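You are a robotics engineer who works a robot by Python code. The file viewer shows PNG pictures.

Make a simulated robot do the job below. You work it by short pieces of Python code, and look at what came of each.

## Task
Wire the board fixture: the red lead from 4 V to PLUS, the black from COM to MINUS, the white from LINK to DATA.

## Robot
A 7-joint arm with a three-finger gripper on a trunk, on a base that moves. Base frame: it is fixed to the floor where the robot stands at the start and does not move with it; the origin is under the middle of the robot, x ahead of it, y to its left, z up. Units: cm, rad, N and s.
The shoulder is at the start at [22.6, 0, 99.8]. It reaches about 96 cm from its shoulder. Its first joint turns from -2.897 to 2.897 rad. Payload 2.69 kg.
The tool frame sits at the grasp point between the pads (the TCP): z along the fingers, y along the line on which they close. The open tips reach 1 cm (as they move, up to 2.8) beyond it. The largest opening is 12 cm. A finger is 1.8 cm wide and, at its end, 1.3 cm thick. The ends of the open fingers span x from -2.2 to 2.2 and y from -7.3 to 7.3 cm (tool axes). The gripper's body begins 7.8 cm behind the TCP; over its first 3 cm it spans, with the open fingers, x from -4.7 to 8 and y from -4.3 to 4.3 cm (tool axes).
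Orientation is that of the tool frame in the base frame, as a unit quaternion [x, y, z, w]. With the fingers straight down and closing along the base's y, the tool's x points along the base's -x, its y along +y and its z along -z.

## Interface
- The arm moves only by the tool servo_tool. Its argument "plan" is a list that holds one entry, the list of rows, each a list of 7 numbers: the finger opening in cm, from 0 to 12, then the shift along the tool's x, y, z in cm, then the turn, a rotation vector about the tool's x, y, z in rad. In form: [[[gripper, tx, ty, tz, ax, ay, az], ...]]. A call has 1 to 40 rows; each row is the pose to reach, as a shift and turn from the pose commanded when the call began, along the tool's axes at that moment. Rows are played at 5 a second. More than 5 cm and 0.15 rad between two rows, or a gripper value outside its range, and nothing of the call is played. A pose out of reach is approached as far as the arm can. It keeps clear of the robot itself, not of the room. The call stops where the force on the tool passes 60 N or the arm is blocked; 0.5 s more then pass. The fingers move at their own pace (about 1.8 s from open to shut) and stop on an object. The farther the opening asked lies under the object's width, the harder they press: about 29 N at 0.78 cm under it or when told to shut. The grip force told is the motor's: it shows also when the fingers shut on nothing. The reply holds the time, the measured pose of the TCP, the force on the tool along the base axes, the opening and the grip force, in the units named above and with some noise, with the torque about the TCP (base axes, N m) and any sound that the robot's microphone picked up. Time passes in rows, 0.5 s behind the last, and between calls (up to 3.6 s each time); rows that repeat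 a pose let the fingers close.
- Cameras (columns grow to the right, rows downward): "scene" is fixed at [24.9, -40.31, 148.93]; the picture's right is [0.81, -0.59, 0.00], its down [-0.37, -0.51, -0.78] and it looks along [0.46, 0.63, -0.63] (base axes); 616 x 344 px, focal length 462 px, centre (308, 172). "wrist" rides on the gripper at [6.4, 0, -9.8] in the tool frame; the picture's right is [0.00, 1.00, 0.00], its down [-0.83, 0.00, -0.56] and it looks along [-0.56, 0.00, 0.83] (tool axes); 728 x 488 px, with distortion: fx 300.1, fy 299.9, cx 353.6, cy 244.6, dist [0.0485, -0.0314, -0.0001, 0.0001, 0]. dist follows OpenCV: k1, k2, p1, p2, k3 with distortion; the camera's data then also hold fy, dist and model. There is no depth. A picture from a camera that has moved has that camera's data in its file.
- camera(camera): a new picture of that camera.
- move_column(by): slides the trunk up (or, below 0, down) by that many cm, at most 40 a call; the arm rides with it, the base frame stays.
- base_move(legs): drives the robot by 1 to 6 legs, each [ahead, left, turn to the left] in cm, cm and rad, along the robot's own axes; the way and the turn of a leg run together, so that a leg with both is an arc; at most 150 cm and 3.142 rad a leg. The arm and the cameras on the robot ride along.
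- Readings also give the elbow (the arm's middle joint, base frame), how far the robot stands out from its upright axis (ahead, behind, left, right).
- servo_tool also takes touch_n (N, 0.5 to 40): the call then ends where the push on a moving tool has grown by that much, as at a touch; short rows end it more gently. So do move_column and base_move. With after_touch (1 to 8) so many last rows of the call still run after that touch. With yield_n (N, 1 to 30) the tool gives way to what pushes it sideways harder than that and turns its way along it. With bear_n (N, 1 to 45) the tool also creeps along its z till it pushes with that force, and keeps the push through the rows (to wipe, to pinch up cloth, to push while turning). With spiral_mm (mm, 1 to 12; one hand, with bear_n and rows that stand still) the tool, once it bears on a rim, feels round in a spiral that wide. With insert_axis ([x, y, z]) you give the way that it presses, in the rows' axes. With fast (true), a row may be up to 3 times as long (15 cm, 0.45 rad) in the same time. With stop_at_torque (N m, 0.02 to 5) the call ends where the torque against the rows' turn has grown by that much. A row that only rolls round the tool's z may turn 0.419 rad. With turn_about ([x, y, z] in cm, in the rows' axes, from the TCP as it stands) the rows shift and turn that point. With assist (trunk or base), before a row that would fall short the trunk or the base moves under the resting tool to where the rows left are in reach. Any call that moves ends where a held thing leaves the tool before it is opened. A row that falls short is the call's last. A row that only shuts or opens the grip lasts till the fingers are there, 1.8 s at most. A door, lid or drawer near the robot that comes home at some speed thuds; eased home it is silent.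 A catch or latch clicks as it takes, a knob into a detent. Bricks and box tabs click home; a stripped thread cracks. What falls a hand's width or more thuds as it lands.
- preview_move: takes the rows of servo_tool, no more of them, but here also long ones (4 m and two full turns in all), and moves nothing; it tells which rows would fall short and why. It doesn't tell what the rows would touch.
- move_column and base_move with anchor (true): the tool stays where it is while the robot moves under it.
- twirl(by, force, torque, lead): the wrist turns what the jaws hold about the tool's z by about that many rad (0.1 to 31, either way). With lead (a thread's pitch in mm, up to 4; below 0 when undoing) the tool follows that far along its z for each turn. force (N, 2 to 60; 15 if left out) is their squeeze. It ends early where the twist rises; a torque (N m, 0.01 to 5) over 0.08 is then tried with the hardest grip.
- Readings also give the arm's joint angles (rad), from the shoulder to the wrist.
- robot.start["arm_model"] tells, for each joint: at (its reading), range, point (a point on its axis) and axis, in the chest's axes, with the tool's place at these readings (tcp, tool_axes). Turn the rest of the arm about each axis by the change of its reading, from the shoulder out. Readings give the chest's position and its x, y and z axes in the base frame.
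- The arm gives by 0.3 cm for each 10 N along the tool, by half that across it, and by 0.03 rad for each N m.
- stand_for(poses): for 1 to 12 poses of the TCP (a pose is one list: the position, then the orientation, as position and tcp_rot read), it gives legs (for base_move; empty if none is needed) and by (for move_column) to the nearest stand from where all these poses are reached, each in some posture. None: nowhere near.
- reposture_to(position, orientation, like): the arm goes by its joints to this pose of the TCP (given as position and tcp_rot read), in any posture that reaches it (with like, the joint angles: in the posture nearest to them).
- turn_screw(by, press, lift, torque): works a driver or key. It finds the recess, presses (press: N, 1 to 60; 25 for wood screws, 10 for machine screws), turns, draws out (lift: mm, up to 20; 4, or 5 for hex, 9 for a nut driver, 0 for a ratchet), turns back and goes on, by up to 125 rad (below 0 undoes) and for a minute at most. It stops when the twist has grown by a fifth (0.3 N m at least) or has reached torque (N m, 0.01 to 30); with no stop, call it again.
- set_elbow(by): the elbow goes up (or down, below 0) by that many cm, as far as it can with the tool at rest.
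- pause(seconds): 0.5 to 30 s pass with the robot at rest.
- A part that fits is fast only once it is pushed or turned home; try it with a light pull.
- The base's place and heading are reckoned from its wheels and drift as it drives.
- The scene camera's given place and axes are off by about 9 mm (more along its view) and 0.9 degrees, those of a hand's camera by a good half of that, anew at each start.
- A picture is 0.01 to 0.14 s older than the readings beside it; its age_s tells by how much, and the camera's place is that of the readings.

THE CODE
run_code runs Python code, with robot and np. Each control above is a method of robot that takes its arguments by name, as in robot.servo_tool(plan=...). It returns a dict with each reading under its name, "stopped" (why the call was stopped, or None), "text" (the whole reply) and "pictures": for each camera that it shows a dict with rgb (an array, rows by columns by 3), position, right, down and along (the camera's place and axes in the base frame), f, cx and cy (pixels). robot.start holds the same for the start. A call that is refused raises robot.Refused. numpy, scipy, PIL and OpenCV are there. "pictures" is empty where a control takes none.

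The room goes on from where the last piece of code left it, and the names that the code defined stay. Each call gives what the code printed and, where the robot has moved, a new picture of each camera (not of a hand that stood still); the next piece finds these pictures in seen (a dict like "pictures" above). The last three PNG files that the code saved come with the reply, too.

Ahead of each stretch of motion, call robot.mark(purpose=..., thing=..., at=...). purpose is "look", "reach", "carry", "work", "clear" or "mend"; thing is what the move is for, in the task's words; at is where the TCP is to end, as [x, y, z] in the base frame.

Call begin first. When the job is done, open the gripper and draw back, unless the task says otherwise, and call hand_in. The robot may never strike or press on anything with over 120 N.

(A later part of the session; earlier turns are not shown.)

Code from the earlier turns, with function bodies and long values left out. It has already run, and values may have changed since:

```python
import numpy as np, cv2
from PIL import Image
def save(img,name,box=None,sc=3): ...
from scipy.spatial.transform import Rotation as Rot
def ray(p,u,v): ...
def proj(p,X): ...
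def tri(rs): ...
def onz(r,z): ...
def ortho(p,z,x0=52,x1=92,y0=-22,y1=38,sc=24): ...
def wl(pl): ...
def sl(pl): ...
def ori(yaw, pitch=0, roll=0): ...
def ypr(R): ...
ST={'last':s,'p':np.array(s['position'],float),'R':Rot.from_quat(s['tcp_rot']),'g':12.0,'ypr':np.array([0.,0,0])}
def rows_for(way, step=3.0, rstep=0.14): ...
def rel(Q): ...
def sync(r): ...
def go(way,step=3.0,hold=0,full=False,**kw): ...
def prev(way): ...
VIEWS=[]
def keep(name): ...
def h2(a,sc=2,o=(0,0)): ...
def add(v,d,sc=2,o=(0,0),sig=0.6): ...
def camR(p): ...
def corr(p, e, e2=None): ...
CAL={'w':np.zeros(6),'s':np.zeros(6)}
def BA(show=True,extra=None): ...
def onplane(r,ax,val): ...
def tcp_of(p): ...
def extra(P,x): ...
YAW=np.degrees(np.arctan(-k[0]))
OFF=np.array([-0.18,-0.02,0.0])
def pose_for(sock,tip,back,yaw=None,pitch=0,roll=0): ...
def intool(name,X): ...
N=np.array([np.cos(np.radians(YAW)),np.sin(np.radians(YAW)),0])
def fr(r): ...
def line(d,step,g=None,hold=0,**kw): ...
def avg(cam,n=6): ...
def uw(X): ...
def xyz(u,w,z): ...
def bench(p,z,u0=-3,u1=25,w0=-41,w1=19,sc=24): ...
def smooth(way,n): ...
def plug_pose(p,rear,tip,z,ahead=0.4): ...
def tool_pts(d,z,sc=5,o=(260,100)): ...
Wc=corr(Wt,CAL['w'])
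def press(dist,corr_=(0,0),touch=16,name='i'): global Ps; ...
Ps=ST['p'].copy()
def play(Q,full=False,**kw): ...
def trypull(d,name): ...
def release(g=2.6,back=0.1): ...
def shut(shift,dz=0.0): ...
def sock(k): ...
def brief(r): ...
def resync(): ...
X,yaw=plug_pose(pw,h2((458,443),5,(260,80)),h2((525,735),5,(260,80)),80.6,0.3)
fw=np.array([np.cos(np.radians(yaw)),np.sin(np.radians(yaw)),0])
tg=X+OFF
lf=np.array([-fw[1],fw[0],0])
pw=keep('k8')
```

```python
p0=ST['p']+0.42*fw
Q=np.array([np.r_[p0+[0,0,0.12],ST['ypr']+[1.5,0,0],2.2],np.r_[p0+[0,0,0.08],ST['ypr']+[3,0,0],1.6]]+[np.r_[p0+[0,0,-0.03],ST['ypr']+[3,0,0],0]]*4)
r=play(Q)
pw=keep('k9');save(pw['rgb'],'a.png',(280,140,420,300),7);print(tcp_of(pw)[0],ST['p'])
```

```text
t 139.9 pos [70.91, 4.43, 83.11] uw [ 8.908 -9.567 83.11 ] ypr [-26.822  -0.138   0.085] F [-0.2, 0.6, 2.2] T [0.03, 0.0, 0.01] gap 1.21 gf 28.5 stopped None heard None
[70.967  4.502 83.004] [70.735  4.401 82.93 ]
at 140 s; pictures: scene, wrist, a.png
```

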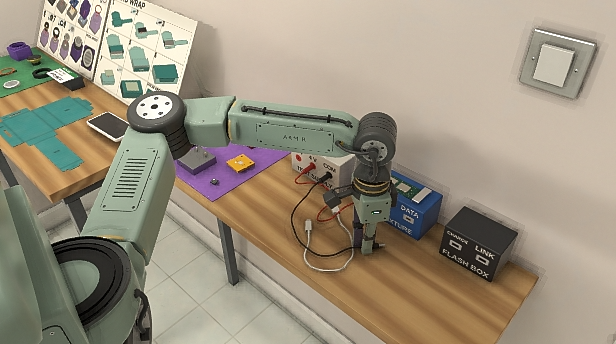

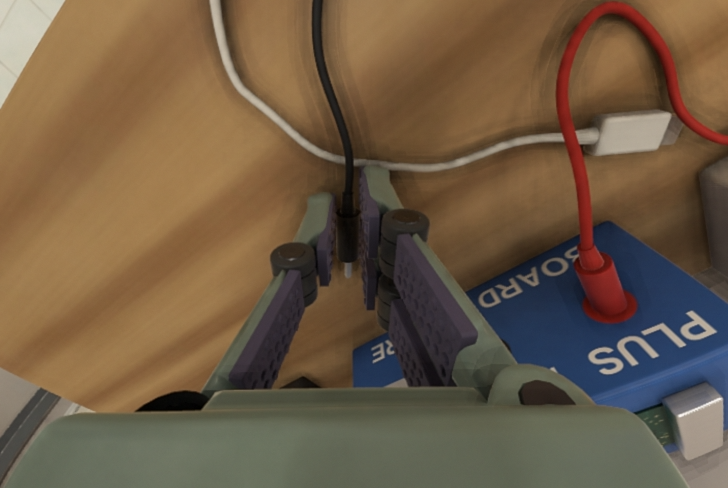

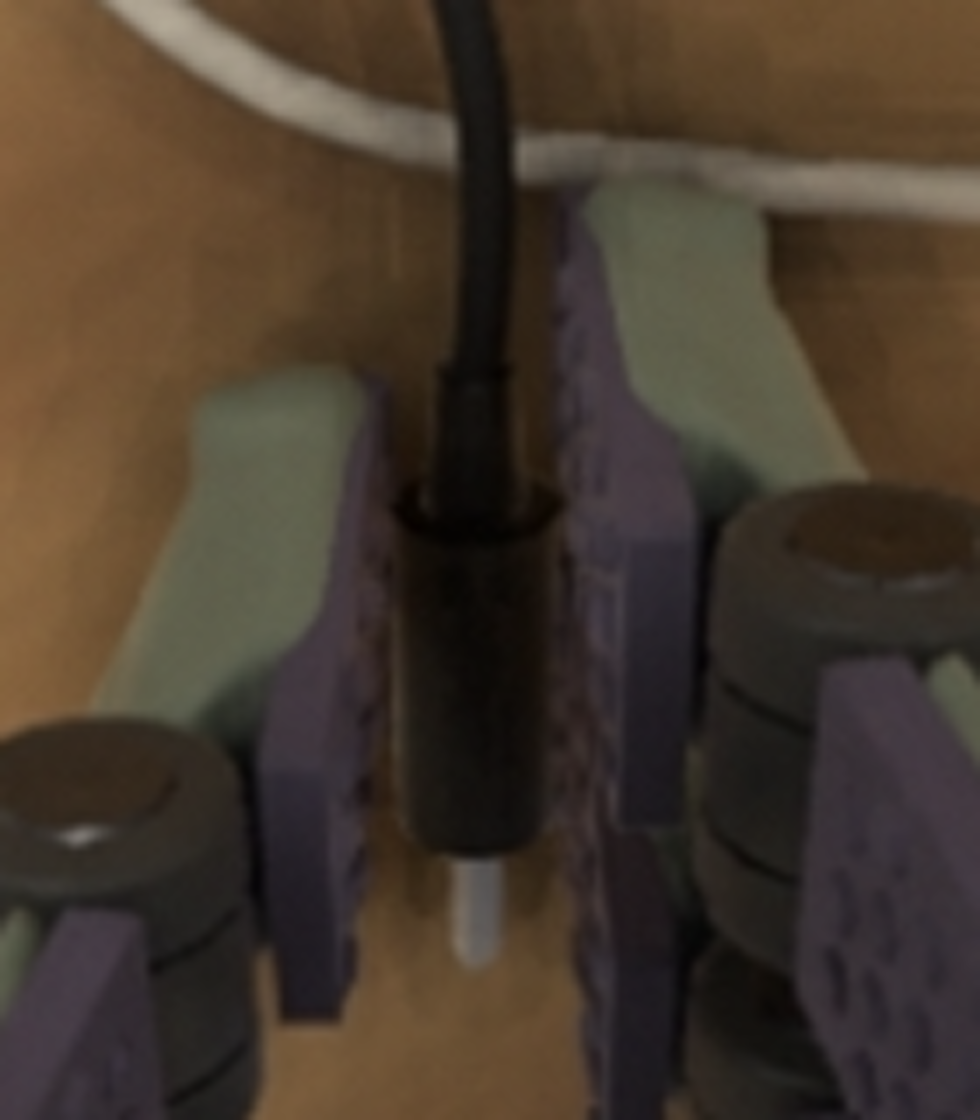

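```python
ZS=84.52
tip=onplane(ray(Wc,*h2((476,968),7,(280,140))),2,2.43);print(tip)
P1=pose_for(sock('MINUS'),tip,0.8);print(uw(P1))
robot.mark(purpose='carry',thing='black lead',at=[float(x) for x in P1])
r=go([(xyz(8.6,-9.5,85.5),(-18,0,0),0),(xyz(7,-8,87.2),(5,0,0),0),(P1,(YAW,0,0),0)],step=1.5,hold=1)
p=keep('p4');save(p['rgb'],'a.png',(290,190,410,330),8)
psn=avg('scene',1);save(psn['rgb'],'b.png',(260,130,450,300),7)
print(tcp_of(p)[0],ST['p'])
```

```text
[-4.157 -0.049  2.43 ]
[ 5.119 -7.653 86.95 ]
t 141.8 pos [74.37, 7.04, 86.97] uw [ 5.004 -7.686 86.97 ] ypr [11.25  -0.251 -0.206] F [0.5, -0.3, -1.3] T [0.0, -0.07, 0.02] gap 1.21 gf 28.9 stopped None heard None
[74.474  7.12  86.899] [74.25  7.05 86.95]
at 142 s; pictures: scene, wrist, a.png, b.png
```

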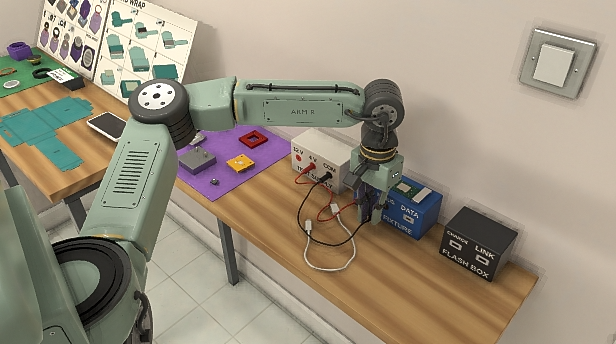

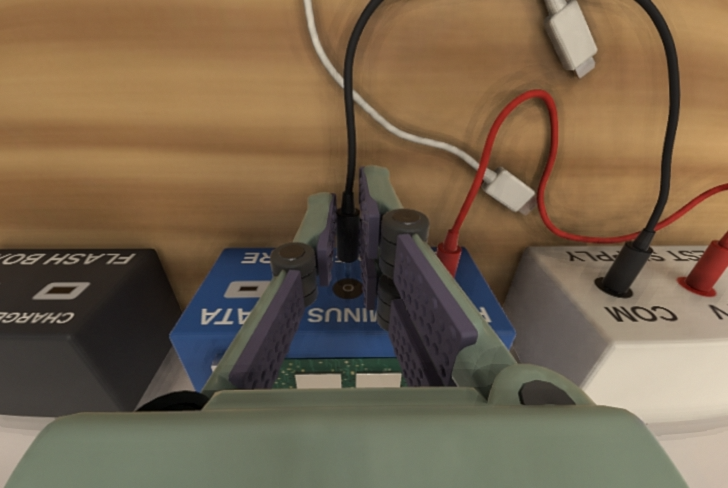

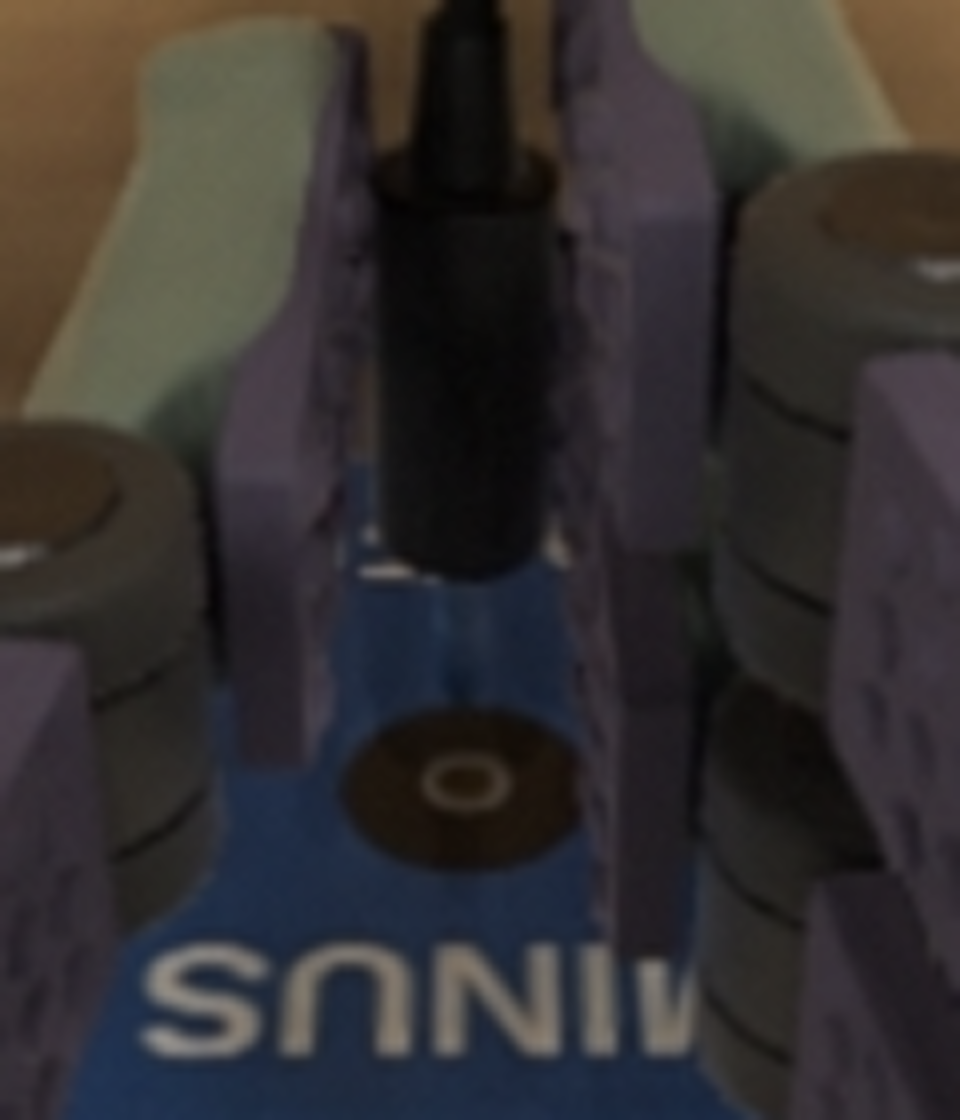

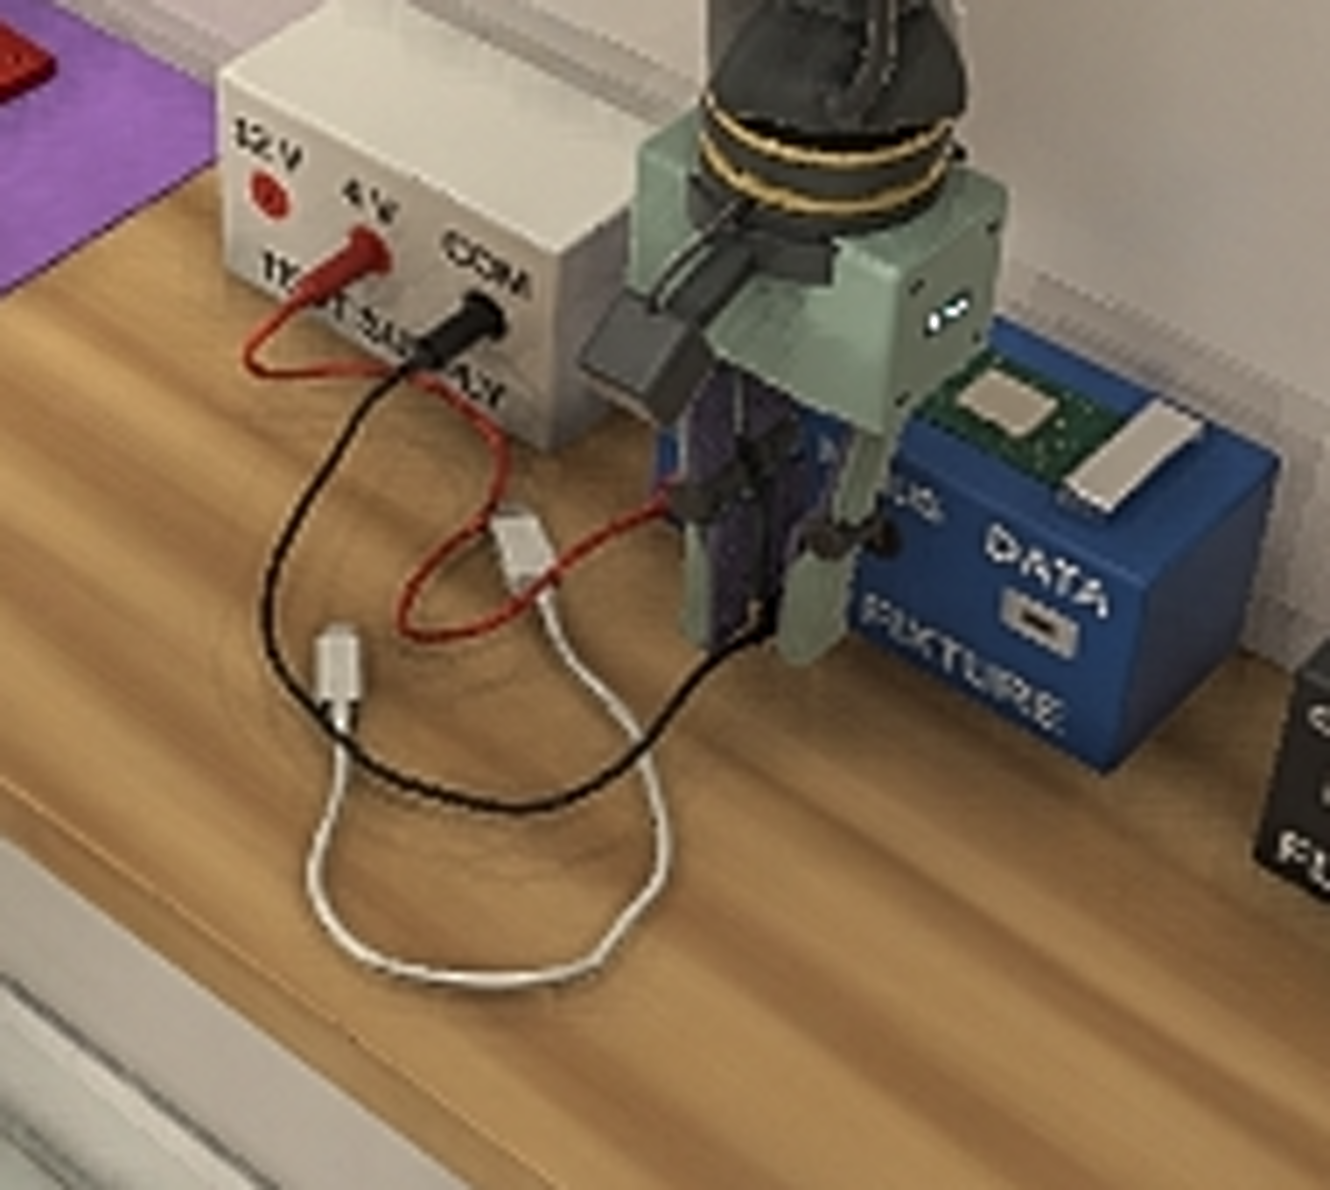

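```python
robot.mark(purpose='work',thing='black lead',at=[float(x) for x in ST['p']+2.15*N])
r=press(2.75,(0.04,0.02),17,'i13')
```

```text
t: 145.4
position: [76.54, 7.43, 86.95]
tcp_rot: [-0.099, 0.995, -0.001, -0.011]
force: [-2.8, 0.7, 1.6]
ft_torque: [0.03, 0.02, 0.05]
finger_gap: 1.21
gripper_force: 28.9
joint angles: [-0.942, 1.822, 1.564, 1.574, -1.838, -1.592, -0.833]
elbow: [46.11, 25.93, 109.38]
joints allow a turn about the tool's z of: [3.84, -2.269]
trunk travel left (down, up): [-58.1, 3.2]
robot x, y, heading: [-0.13, -0.3, -0.0]
stands out: [82.1, 30.6, 33.5, 30.6]
chest position: [12.52, 0.09, 100.5]
chest axes: [[1.0, 0.0, 0.0003], [0.0, 1.0, 0.0], [-0.0003, 0.0, 1.0]]
heard: snap
stopped in row 15: the force on the tool changed by as much as was asked; the commanded pose now lies on the row's line, as far along as the tool got
advance 2.319808776963914 F [-2.608  1.236  1.6  ] base [ 0.431 -0.392 -1.3  ]
at 145 s; pictures: scene, wrist, a.png
```

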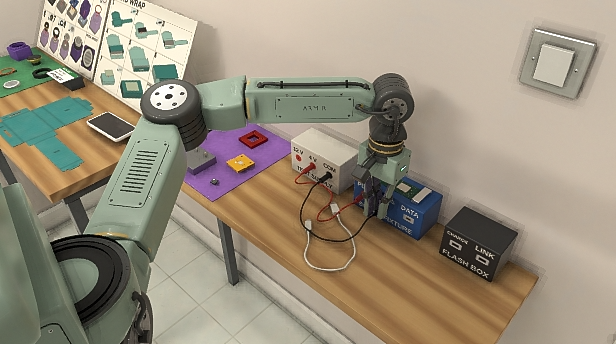

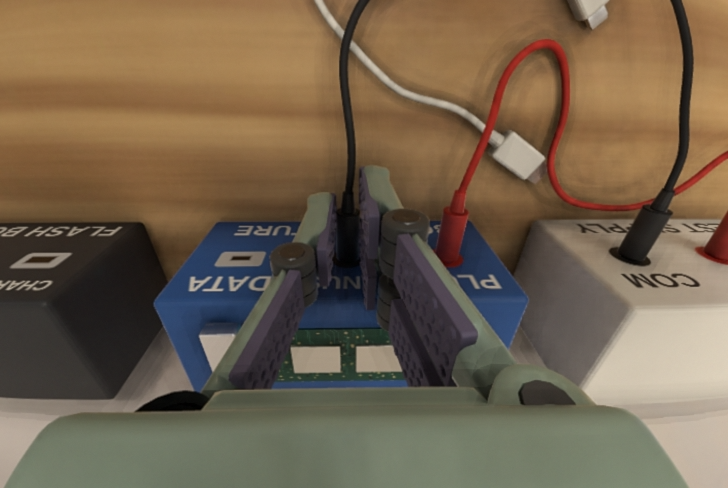

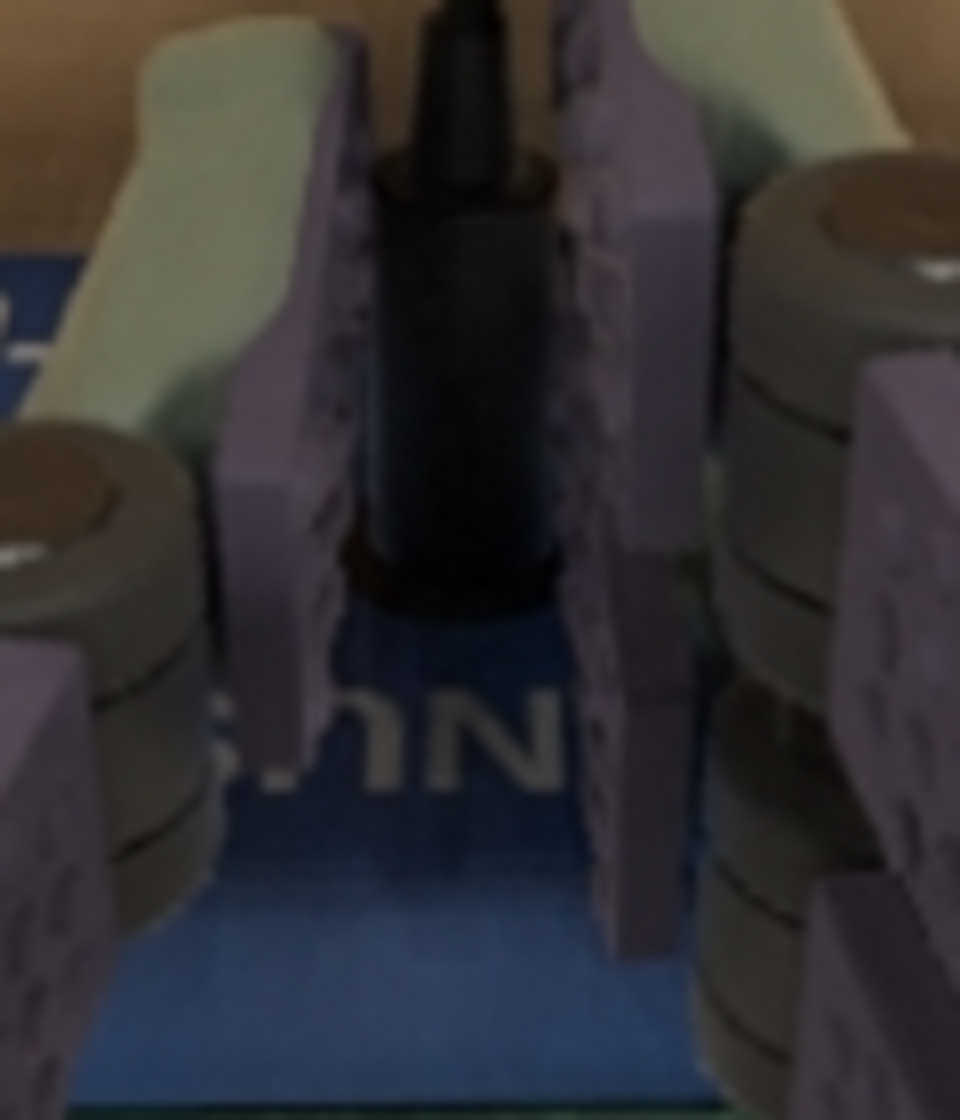

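```python
adv0=(np.array(r['position'])-Ps)@N
r=trypull(0.24,'i14')
cs=corr(psn,CAL['s'])
for a in ((660,880),(630,922),(600,960),(540,976)): print(uw(onz(ray(cs,*h2(a,7,(260,130))),80.2)))
if fr(r)[0]>1.5 and adv0-(np.array(r['position'])-Ps)@N<0.12:
    robot.mark(purpose='clear',thing='black lead',at=[float(x) for x in xyz(4,-8,90.5)])
    p0,a0=release()
    tg=xyz(15.5,-9.0,86.5)+OFF
    robot.mark(purpose='reach',thing='white lead',at=[float(tg[0]),float(tg[1]),82.6])
    r=go([(p0-0.6*N+[0,0,2.8],a0,2.6),(xyz(10,-9,90),(5,0,0),1.8),(tg,(-5,0,0),1.3)],step=3,hold=1)
    pw=keep('w1');resync()
    Image.fromarray(bench(corr(pw,CAL['w']),80.2,0,22,-17,8,50)).save('b.png')
    psn=avg('scene',1);save(psn['rgb'],'c.png',(260,130,450,300),7)
```

```text
t 146.1 pos [76.53, 7.43, 86.93] uw [ 2.809 -7.728 86.93 ] ypr [11.25  -0.924 -0.024] F [3.3, 0.1, 2.4] T [0.0, -0.11, 0.02] gap 1.21 gf 29.0 stopped None heard None
F [ 3.255 -0.549  2.4  ] advance 2.3100030862101977
[11.778 -9.233 80.2  ]
[13.53  -9.564 80.2  ]
[15.129 -9.798 80.2  ]
[16.656 -8.942 80.2  ]
t 147.7 pos [76.41, 7.45, 86.92] uw [ 2.923 -7.684 86.92 ] ypr [11.136 -1.152 -0.003] F [-0.2, 0.1, 0.0] T [0.01, -0.02, -0.01] gap 2.61 gf 0.1 stopped None heard None
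t 149.8 pos [64.22, 3.55, 86.8] uw [15.641 -9.117 86.8  ] ypr [-5.279 -1.118 -0.625] F [-0.1, 0.0, 0.7] T [0.01, -0.01, -0.02] gap 1.23 gf 0.2 stopped None heard None
resync [-0.021 -0.101  0.275] [-0.287 -1.161 -0.699]
at 150 s; pictures: scene, wrist, a.png, b.png, c.png
```

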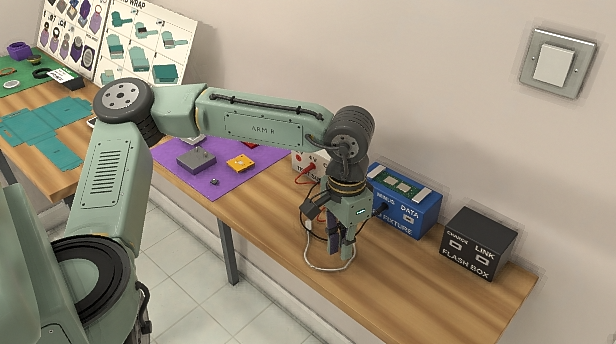

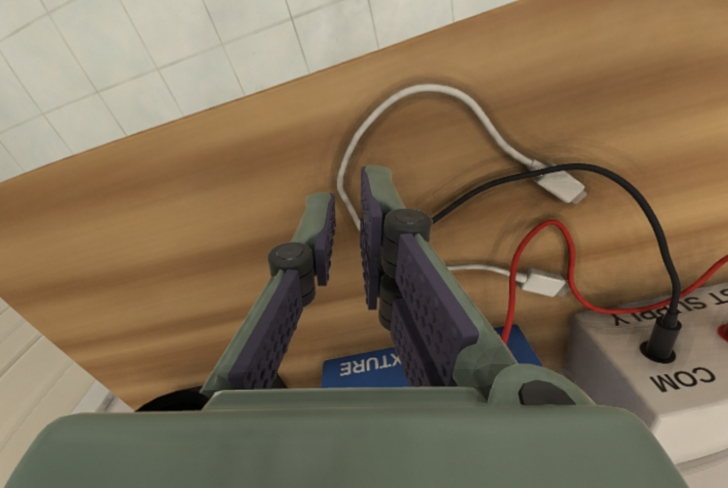

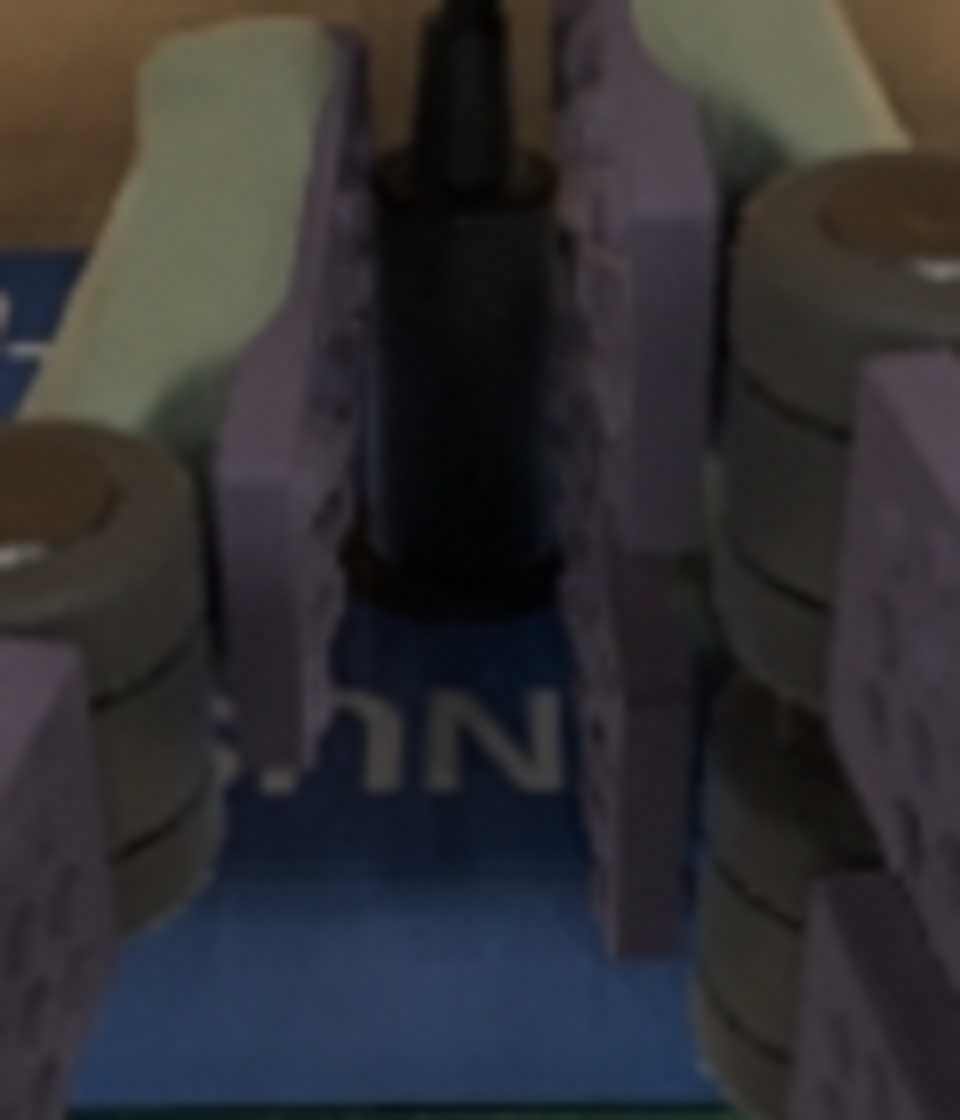

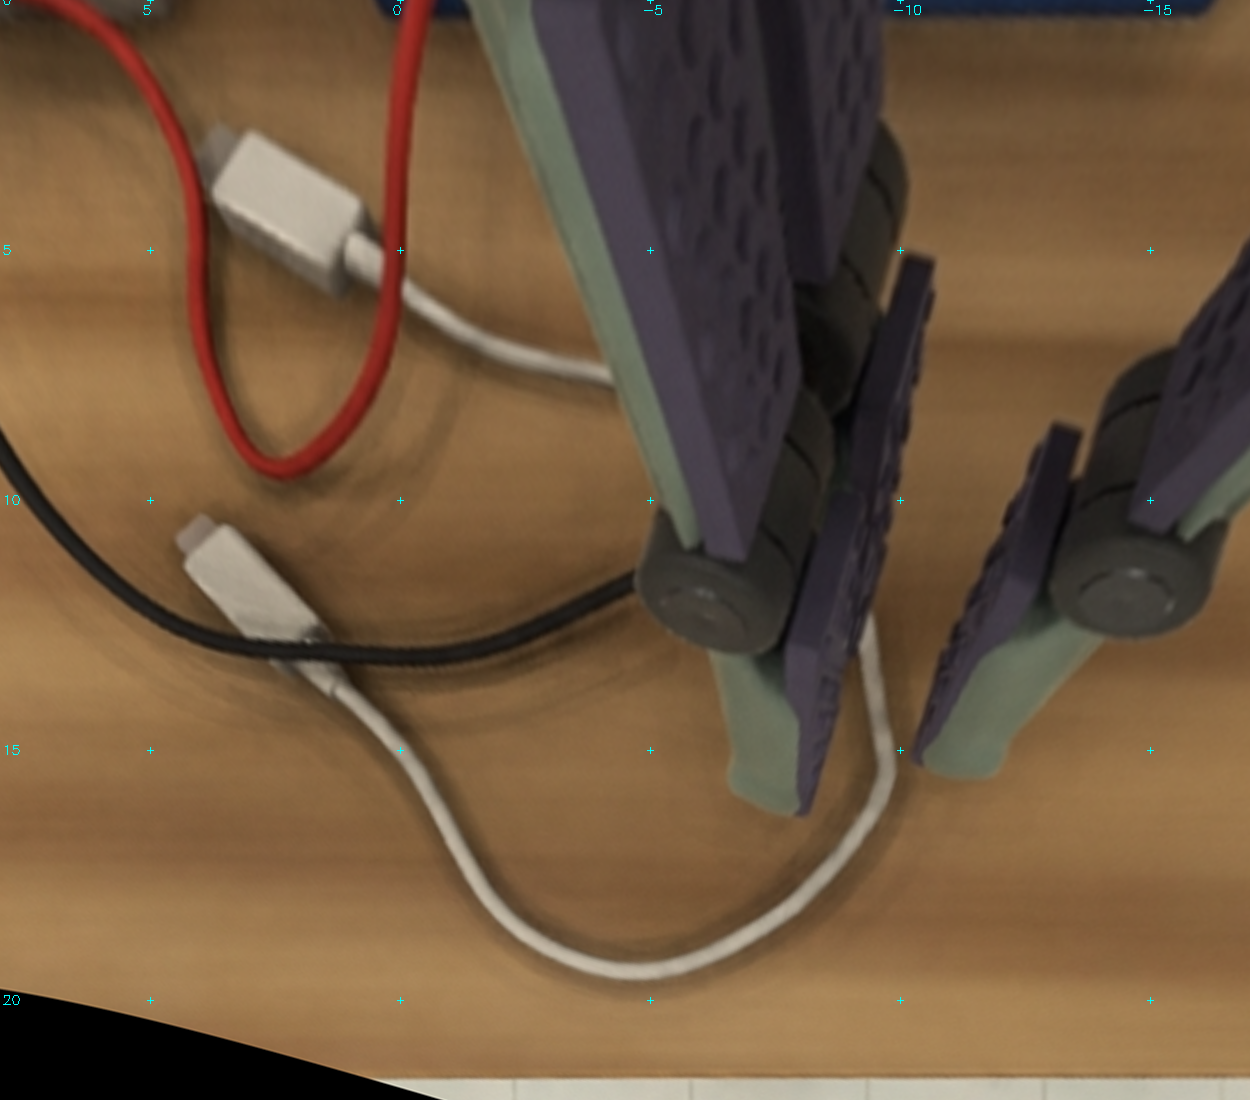

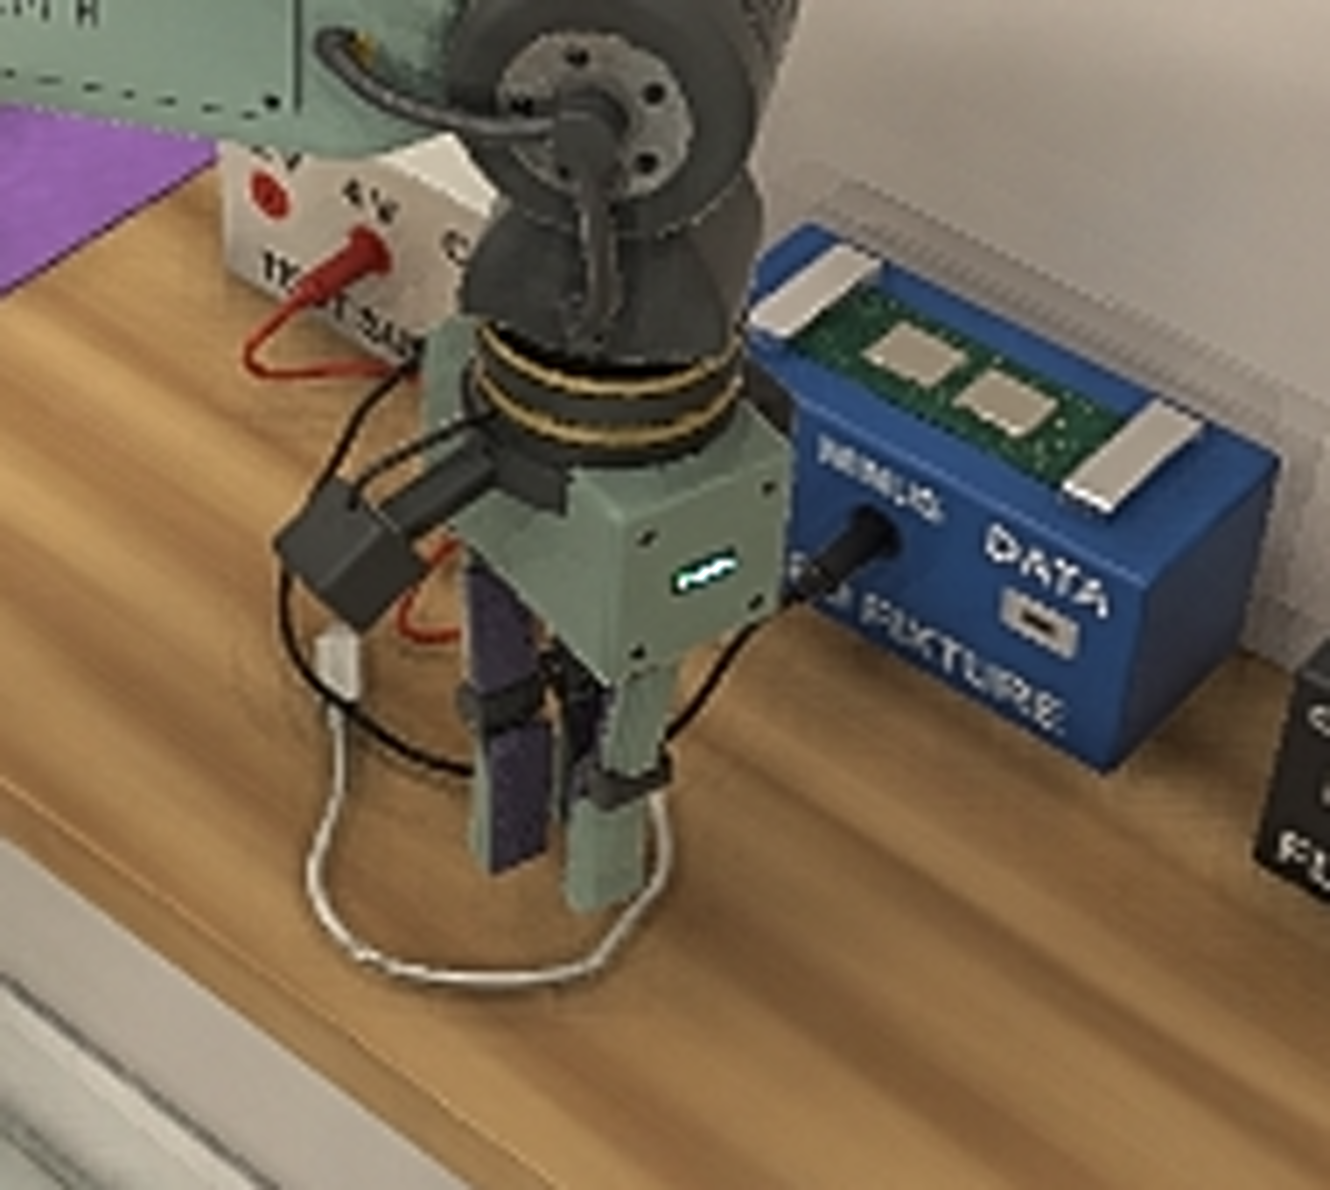

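```python
tg=xyz(14.0,-9.5,82.4)+OFF
robot.mark(purpose='reach',thing='white lead',at=[float(tg[0]),float(tg[1]),82.6])
r=go([(tg+[0,0,1.7],(18,0,0),1.3)],step=1.5)
r=line([0,0,-1.7],0.25,touch_n=3)
p=keep('w2');save(p['rgb'],'a.png',(260,100,440,320),5);print(ST['p'],tcp_of(p)[0])
```

```text
t 150.7 pos [65.9, 3.65, 84.04] uw [13.974 -9.349 84.04 ] ypr [18.058  0.018  0.113] F [-0.9, 0.1, -0.1] T [0.0, 0.0, -0.04] gap 1.23 gf 0.0 stopped None heard None
t: 152.7
position: [65.86, 3.58, 82.76]
tcp_rot: [-0.155, 0.988, 0.001, 0.0]
force: [-1.0, -0.4, 1.2]
ft_torque: [0.03, 0.0, 0.0]
finger_gap: 1.23
gripper_force: 0.1
joint angles: [-1.115, 1.815, 1.566, 2.04, -1.791, -1.47, -1.227]
elbow: [41.04, 29.68, 109.32]
joints allow a turn about the tool's z of: [4.189, -1.745]
trunk travel left (down, up): [-58.3, 3.1]
robot x, y, heading: [-0.15, -0.3, -0.0]
stands out: [70.9, 30.6, 37.2, 30.6]
chest position: [12.52, -0.1, 100.55]
chest axes: [[1.0, 0.0, 0.0], [0.0, 1.0, 0.0], [0.0, 0.0, 1.0]]
stopped in row 7: the force on the tool changed by as much as was asked; the commanded pose now lies on the row's line, as far along as the tool got
[65.724  3.477 82.758] [65.75   3.529 82.7  ]
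at 153 s; pictures: scene, wrist, a.png
```

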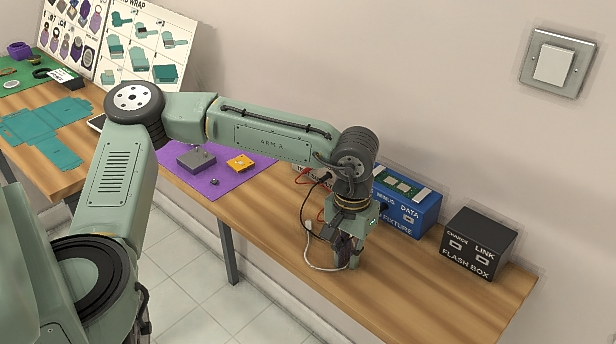

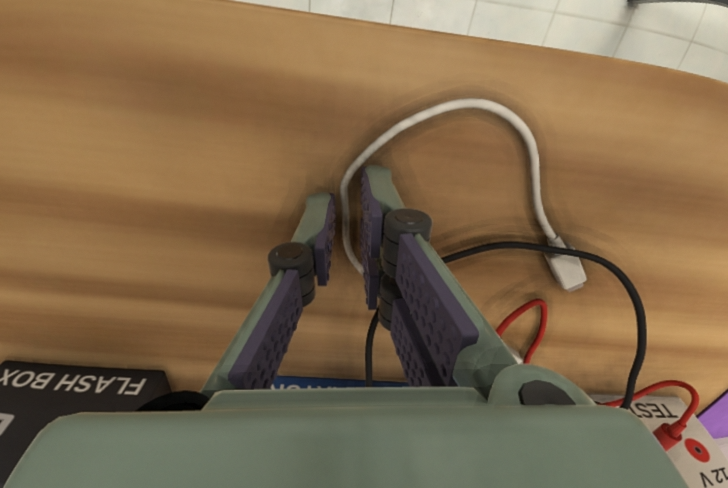

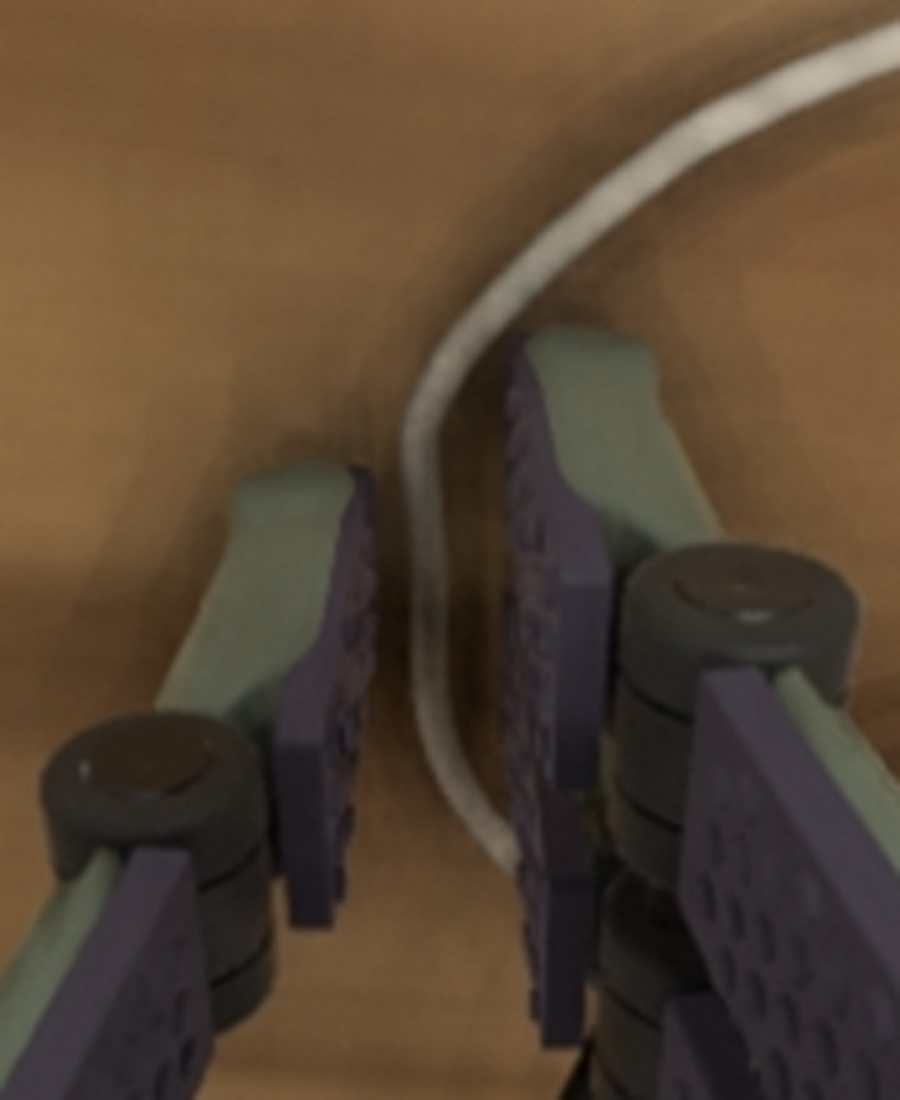

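```python
p0=ST['p']+ST['R'].apply([0,-0.1,0])
Q=np.array([np.r_[p0+[0,0,dz],ST['ypr'],g] for dz,g in ((-0.05,1.24),(-0.12,0.9),(-0.22,0.5),(-0.27,0),(-0.27,0),(-0.27,0))])
r=play(Q)
if r['finger_gap']>0.15:
    robot.mark(purpose='carry',thing='white lead',at=[float(x) for x in xyz(12.5,-32,82.9)])
    r=line([0,0,0.6],0.6)
    r=go([(xyz(13.2,-14,83.1),(16,0,0),0),(xyz(12.6,-21,83.1),(13,0,0),0)],step=1.0,touch_n=4)
    pw=keep('w3');Image.fromarray(bench(corr(pw,CAL['w']),80.3)).save('a.png')
    psn=avg('scene',1);save(psn['rgb'],'c.png',(280,150,480,330),7)
```

```text
t 154.2 pos [65.77, 3.47, 82.64] uw [14.137 -9.5   82.64 ] ypr [18.19   0.131  0.095] F [0.2, 0.3, 5.1] T [0.0, -0.01, 0.0] gap 0.26 gf 28.7 stopped None heard None
t 154.8 pos [65.78, 3.52, 83.05] uw [14.117 -9.453 83.05 ] ypr [18.303  0.018  0.113] F [-0.2, 0.6, -0.1] T [0.02, 0.0, -0.01] gap 0.26 gf 29.2 stopped None heard None
t 159.8 pos [69.65, -7.38, 82.99] uw [ 12.461 -20.9    82.99 ] ypr [13.212  0.026  0.228] F [0.7, 0.1, -0.1] T [-0.01, -0.02, 0.0] gap 0.26 gf 28.7 stopped None heard None
at 160 s; pictures: scene, wrist, a.png, c.png
```

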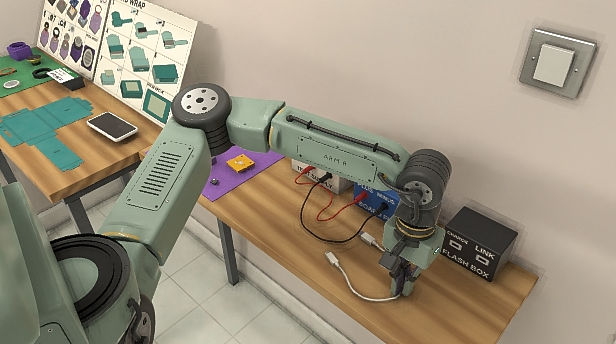

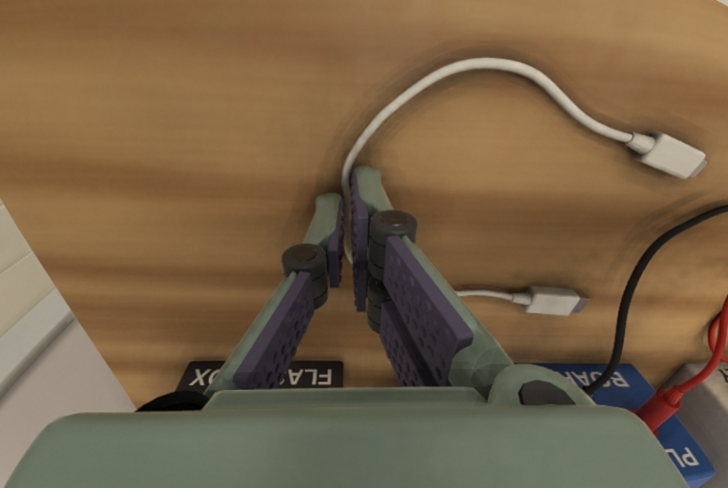

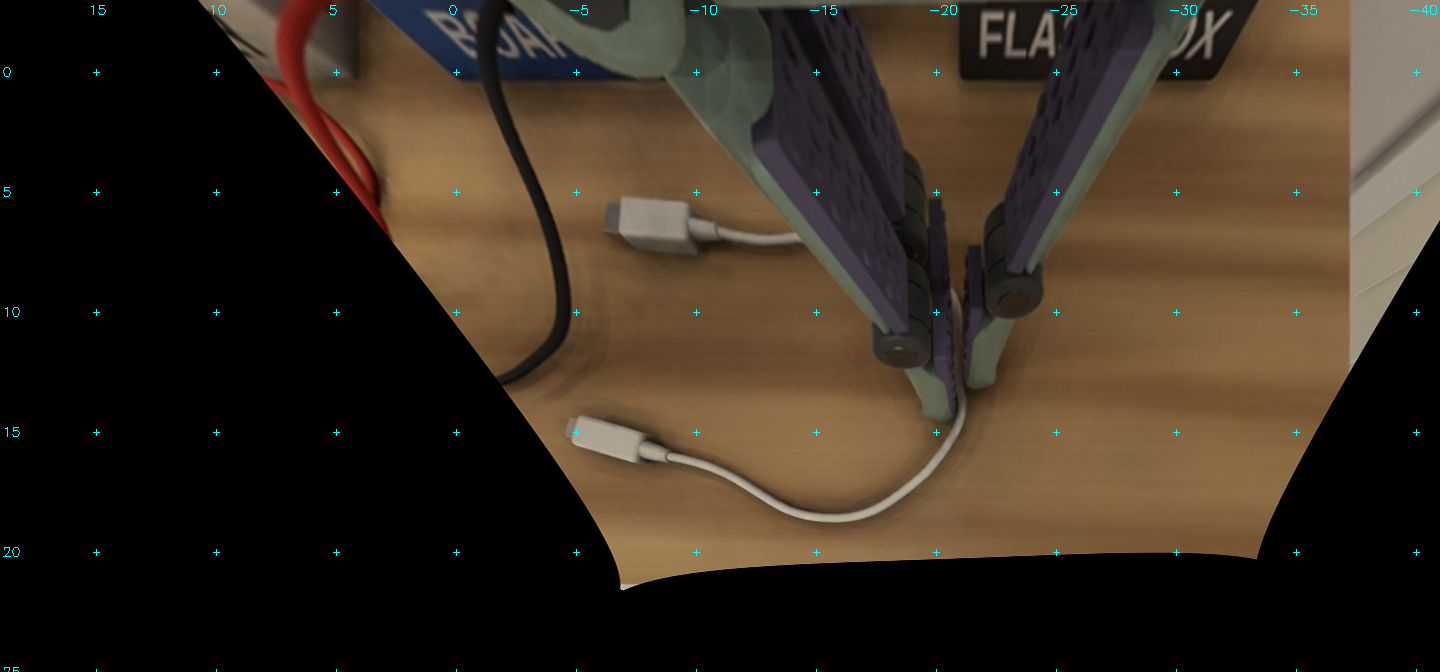

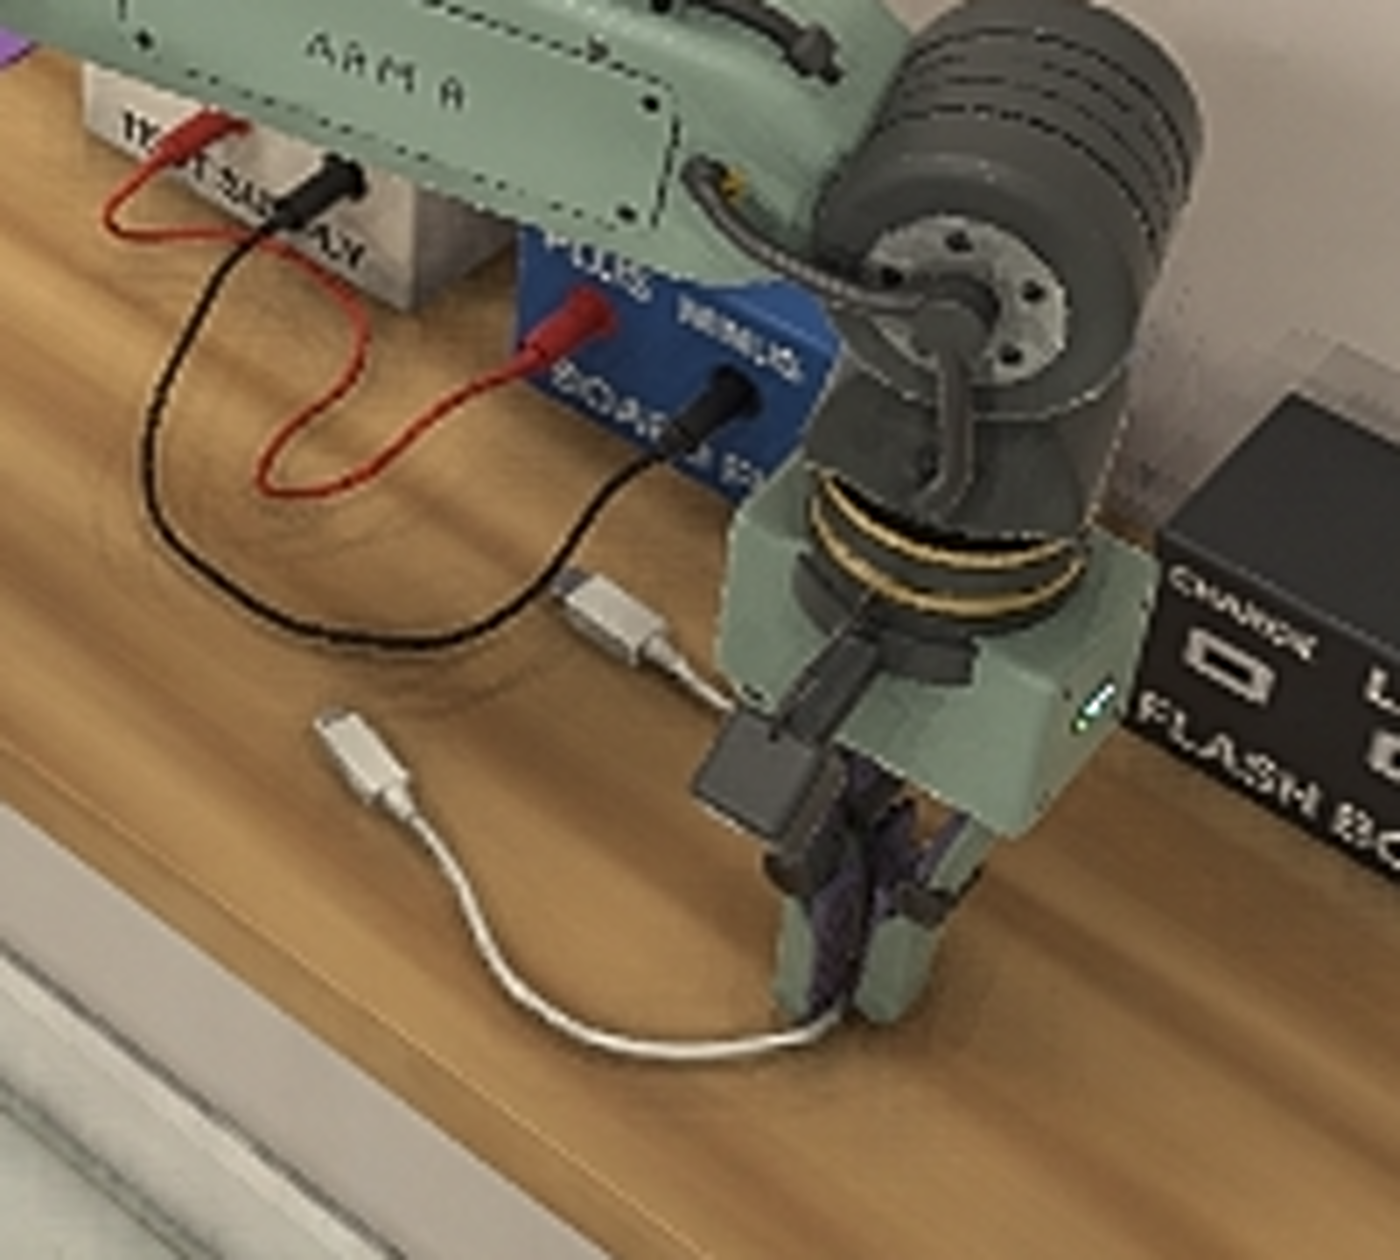

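```python
r=go([(xyz(13.0,-27,83.1),(7,0,0),0),(xyz(13.5,-30.5,82.95),(-5,0,0),0)],step=1.6)
pw=keep('w4');Image.fromarray(bench(corr(pw,CAL['w']),80.3)).save('a.png')
print(r['text'])
```

```text
t 161.5 pos [70.69, -16.92, 82.68] uw [ 13.312 -30.459  82.68 ] ypr [-4.93   0.1    0.348] F [0.4, 0.3, 0.4] T [0.04, -0.02, 0.0] gap 0.26 gf 28.5 stopped None heard None
t: 161.5
position: [70.69, -16.92, 82.68]
tcp_rot: [0.043, 0.999, 0.003, 0.001]
force: [0.4, 0.3, 0.4]
ft_torque: [0.04, -0.02, 0.0]
finger_gap: 0.26
gripper_force: 28.5
joint angles: [-0.543, 1.791, 1.607, 1.758, -1.778, -1.503, -1.117]
elbow: [54.34, 15.21, 108.21]
joints allow a turn about the tool's z of: [4.014, -1.92]
trunk travel left (down, up): [-58.3, 3.1]
robot x, y, heading: [-0.15, -0.3, -0.0]
stands out: [75.5, 30.6, 30.6, 30.6]
chest position: [12.52, -0.1, 100.55]
chest axes: [[1.0, 0.0, -0.0001], [0.0, 1.0, 0.0], [0.0001, 0.0, 1.0]]
at 161 s; pictures: scene, wrist, a.png
```

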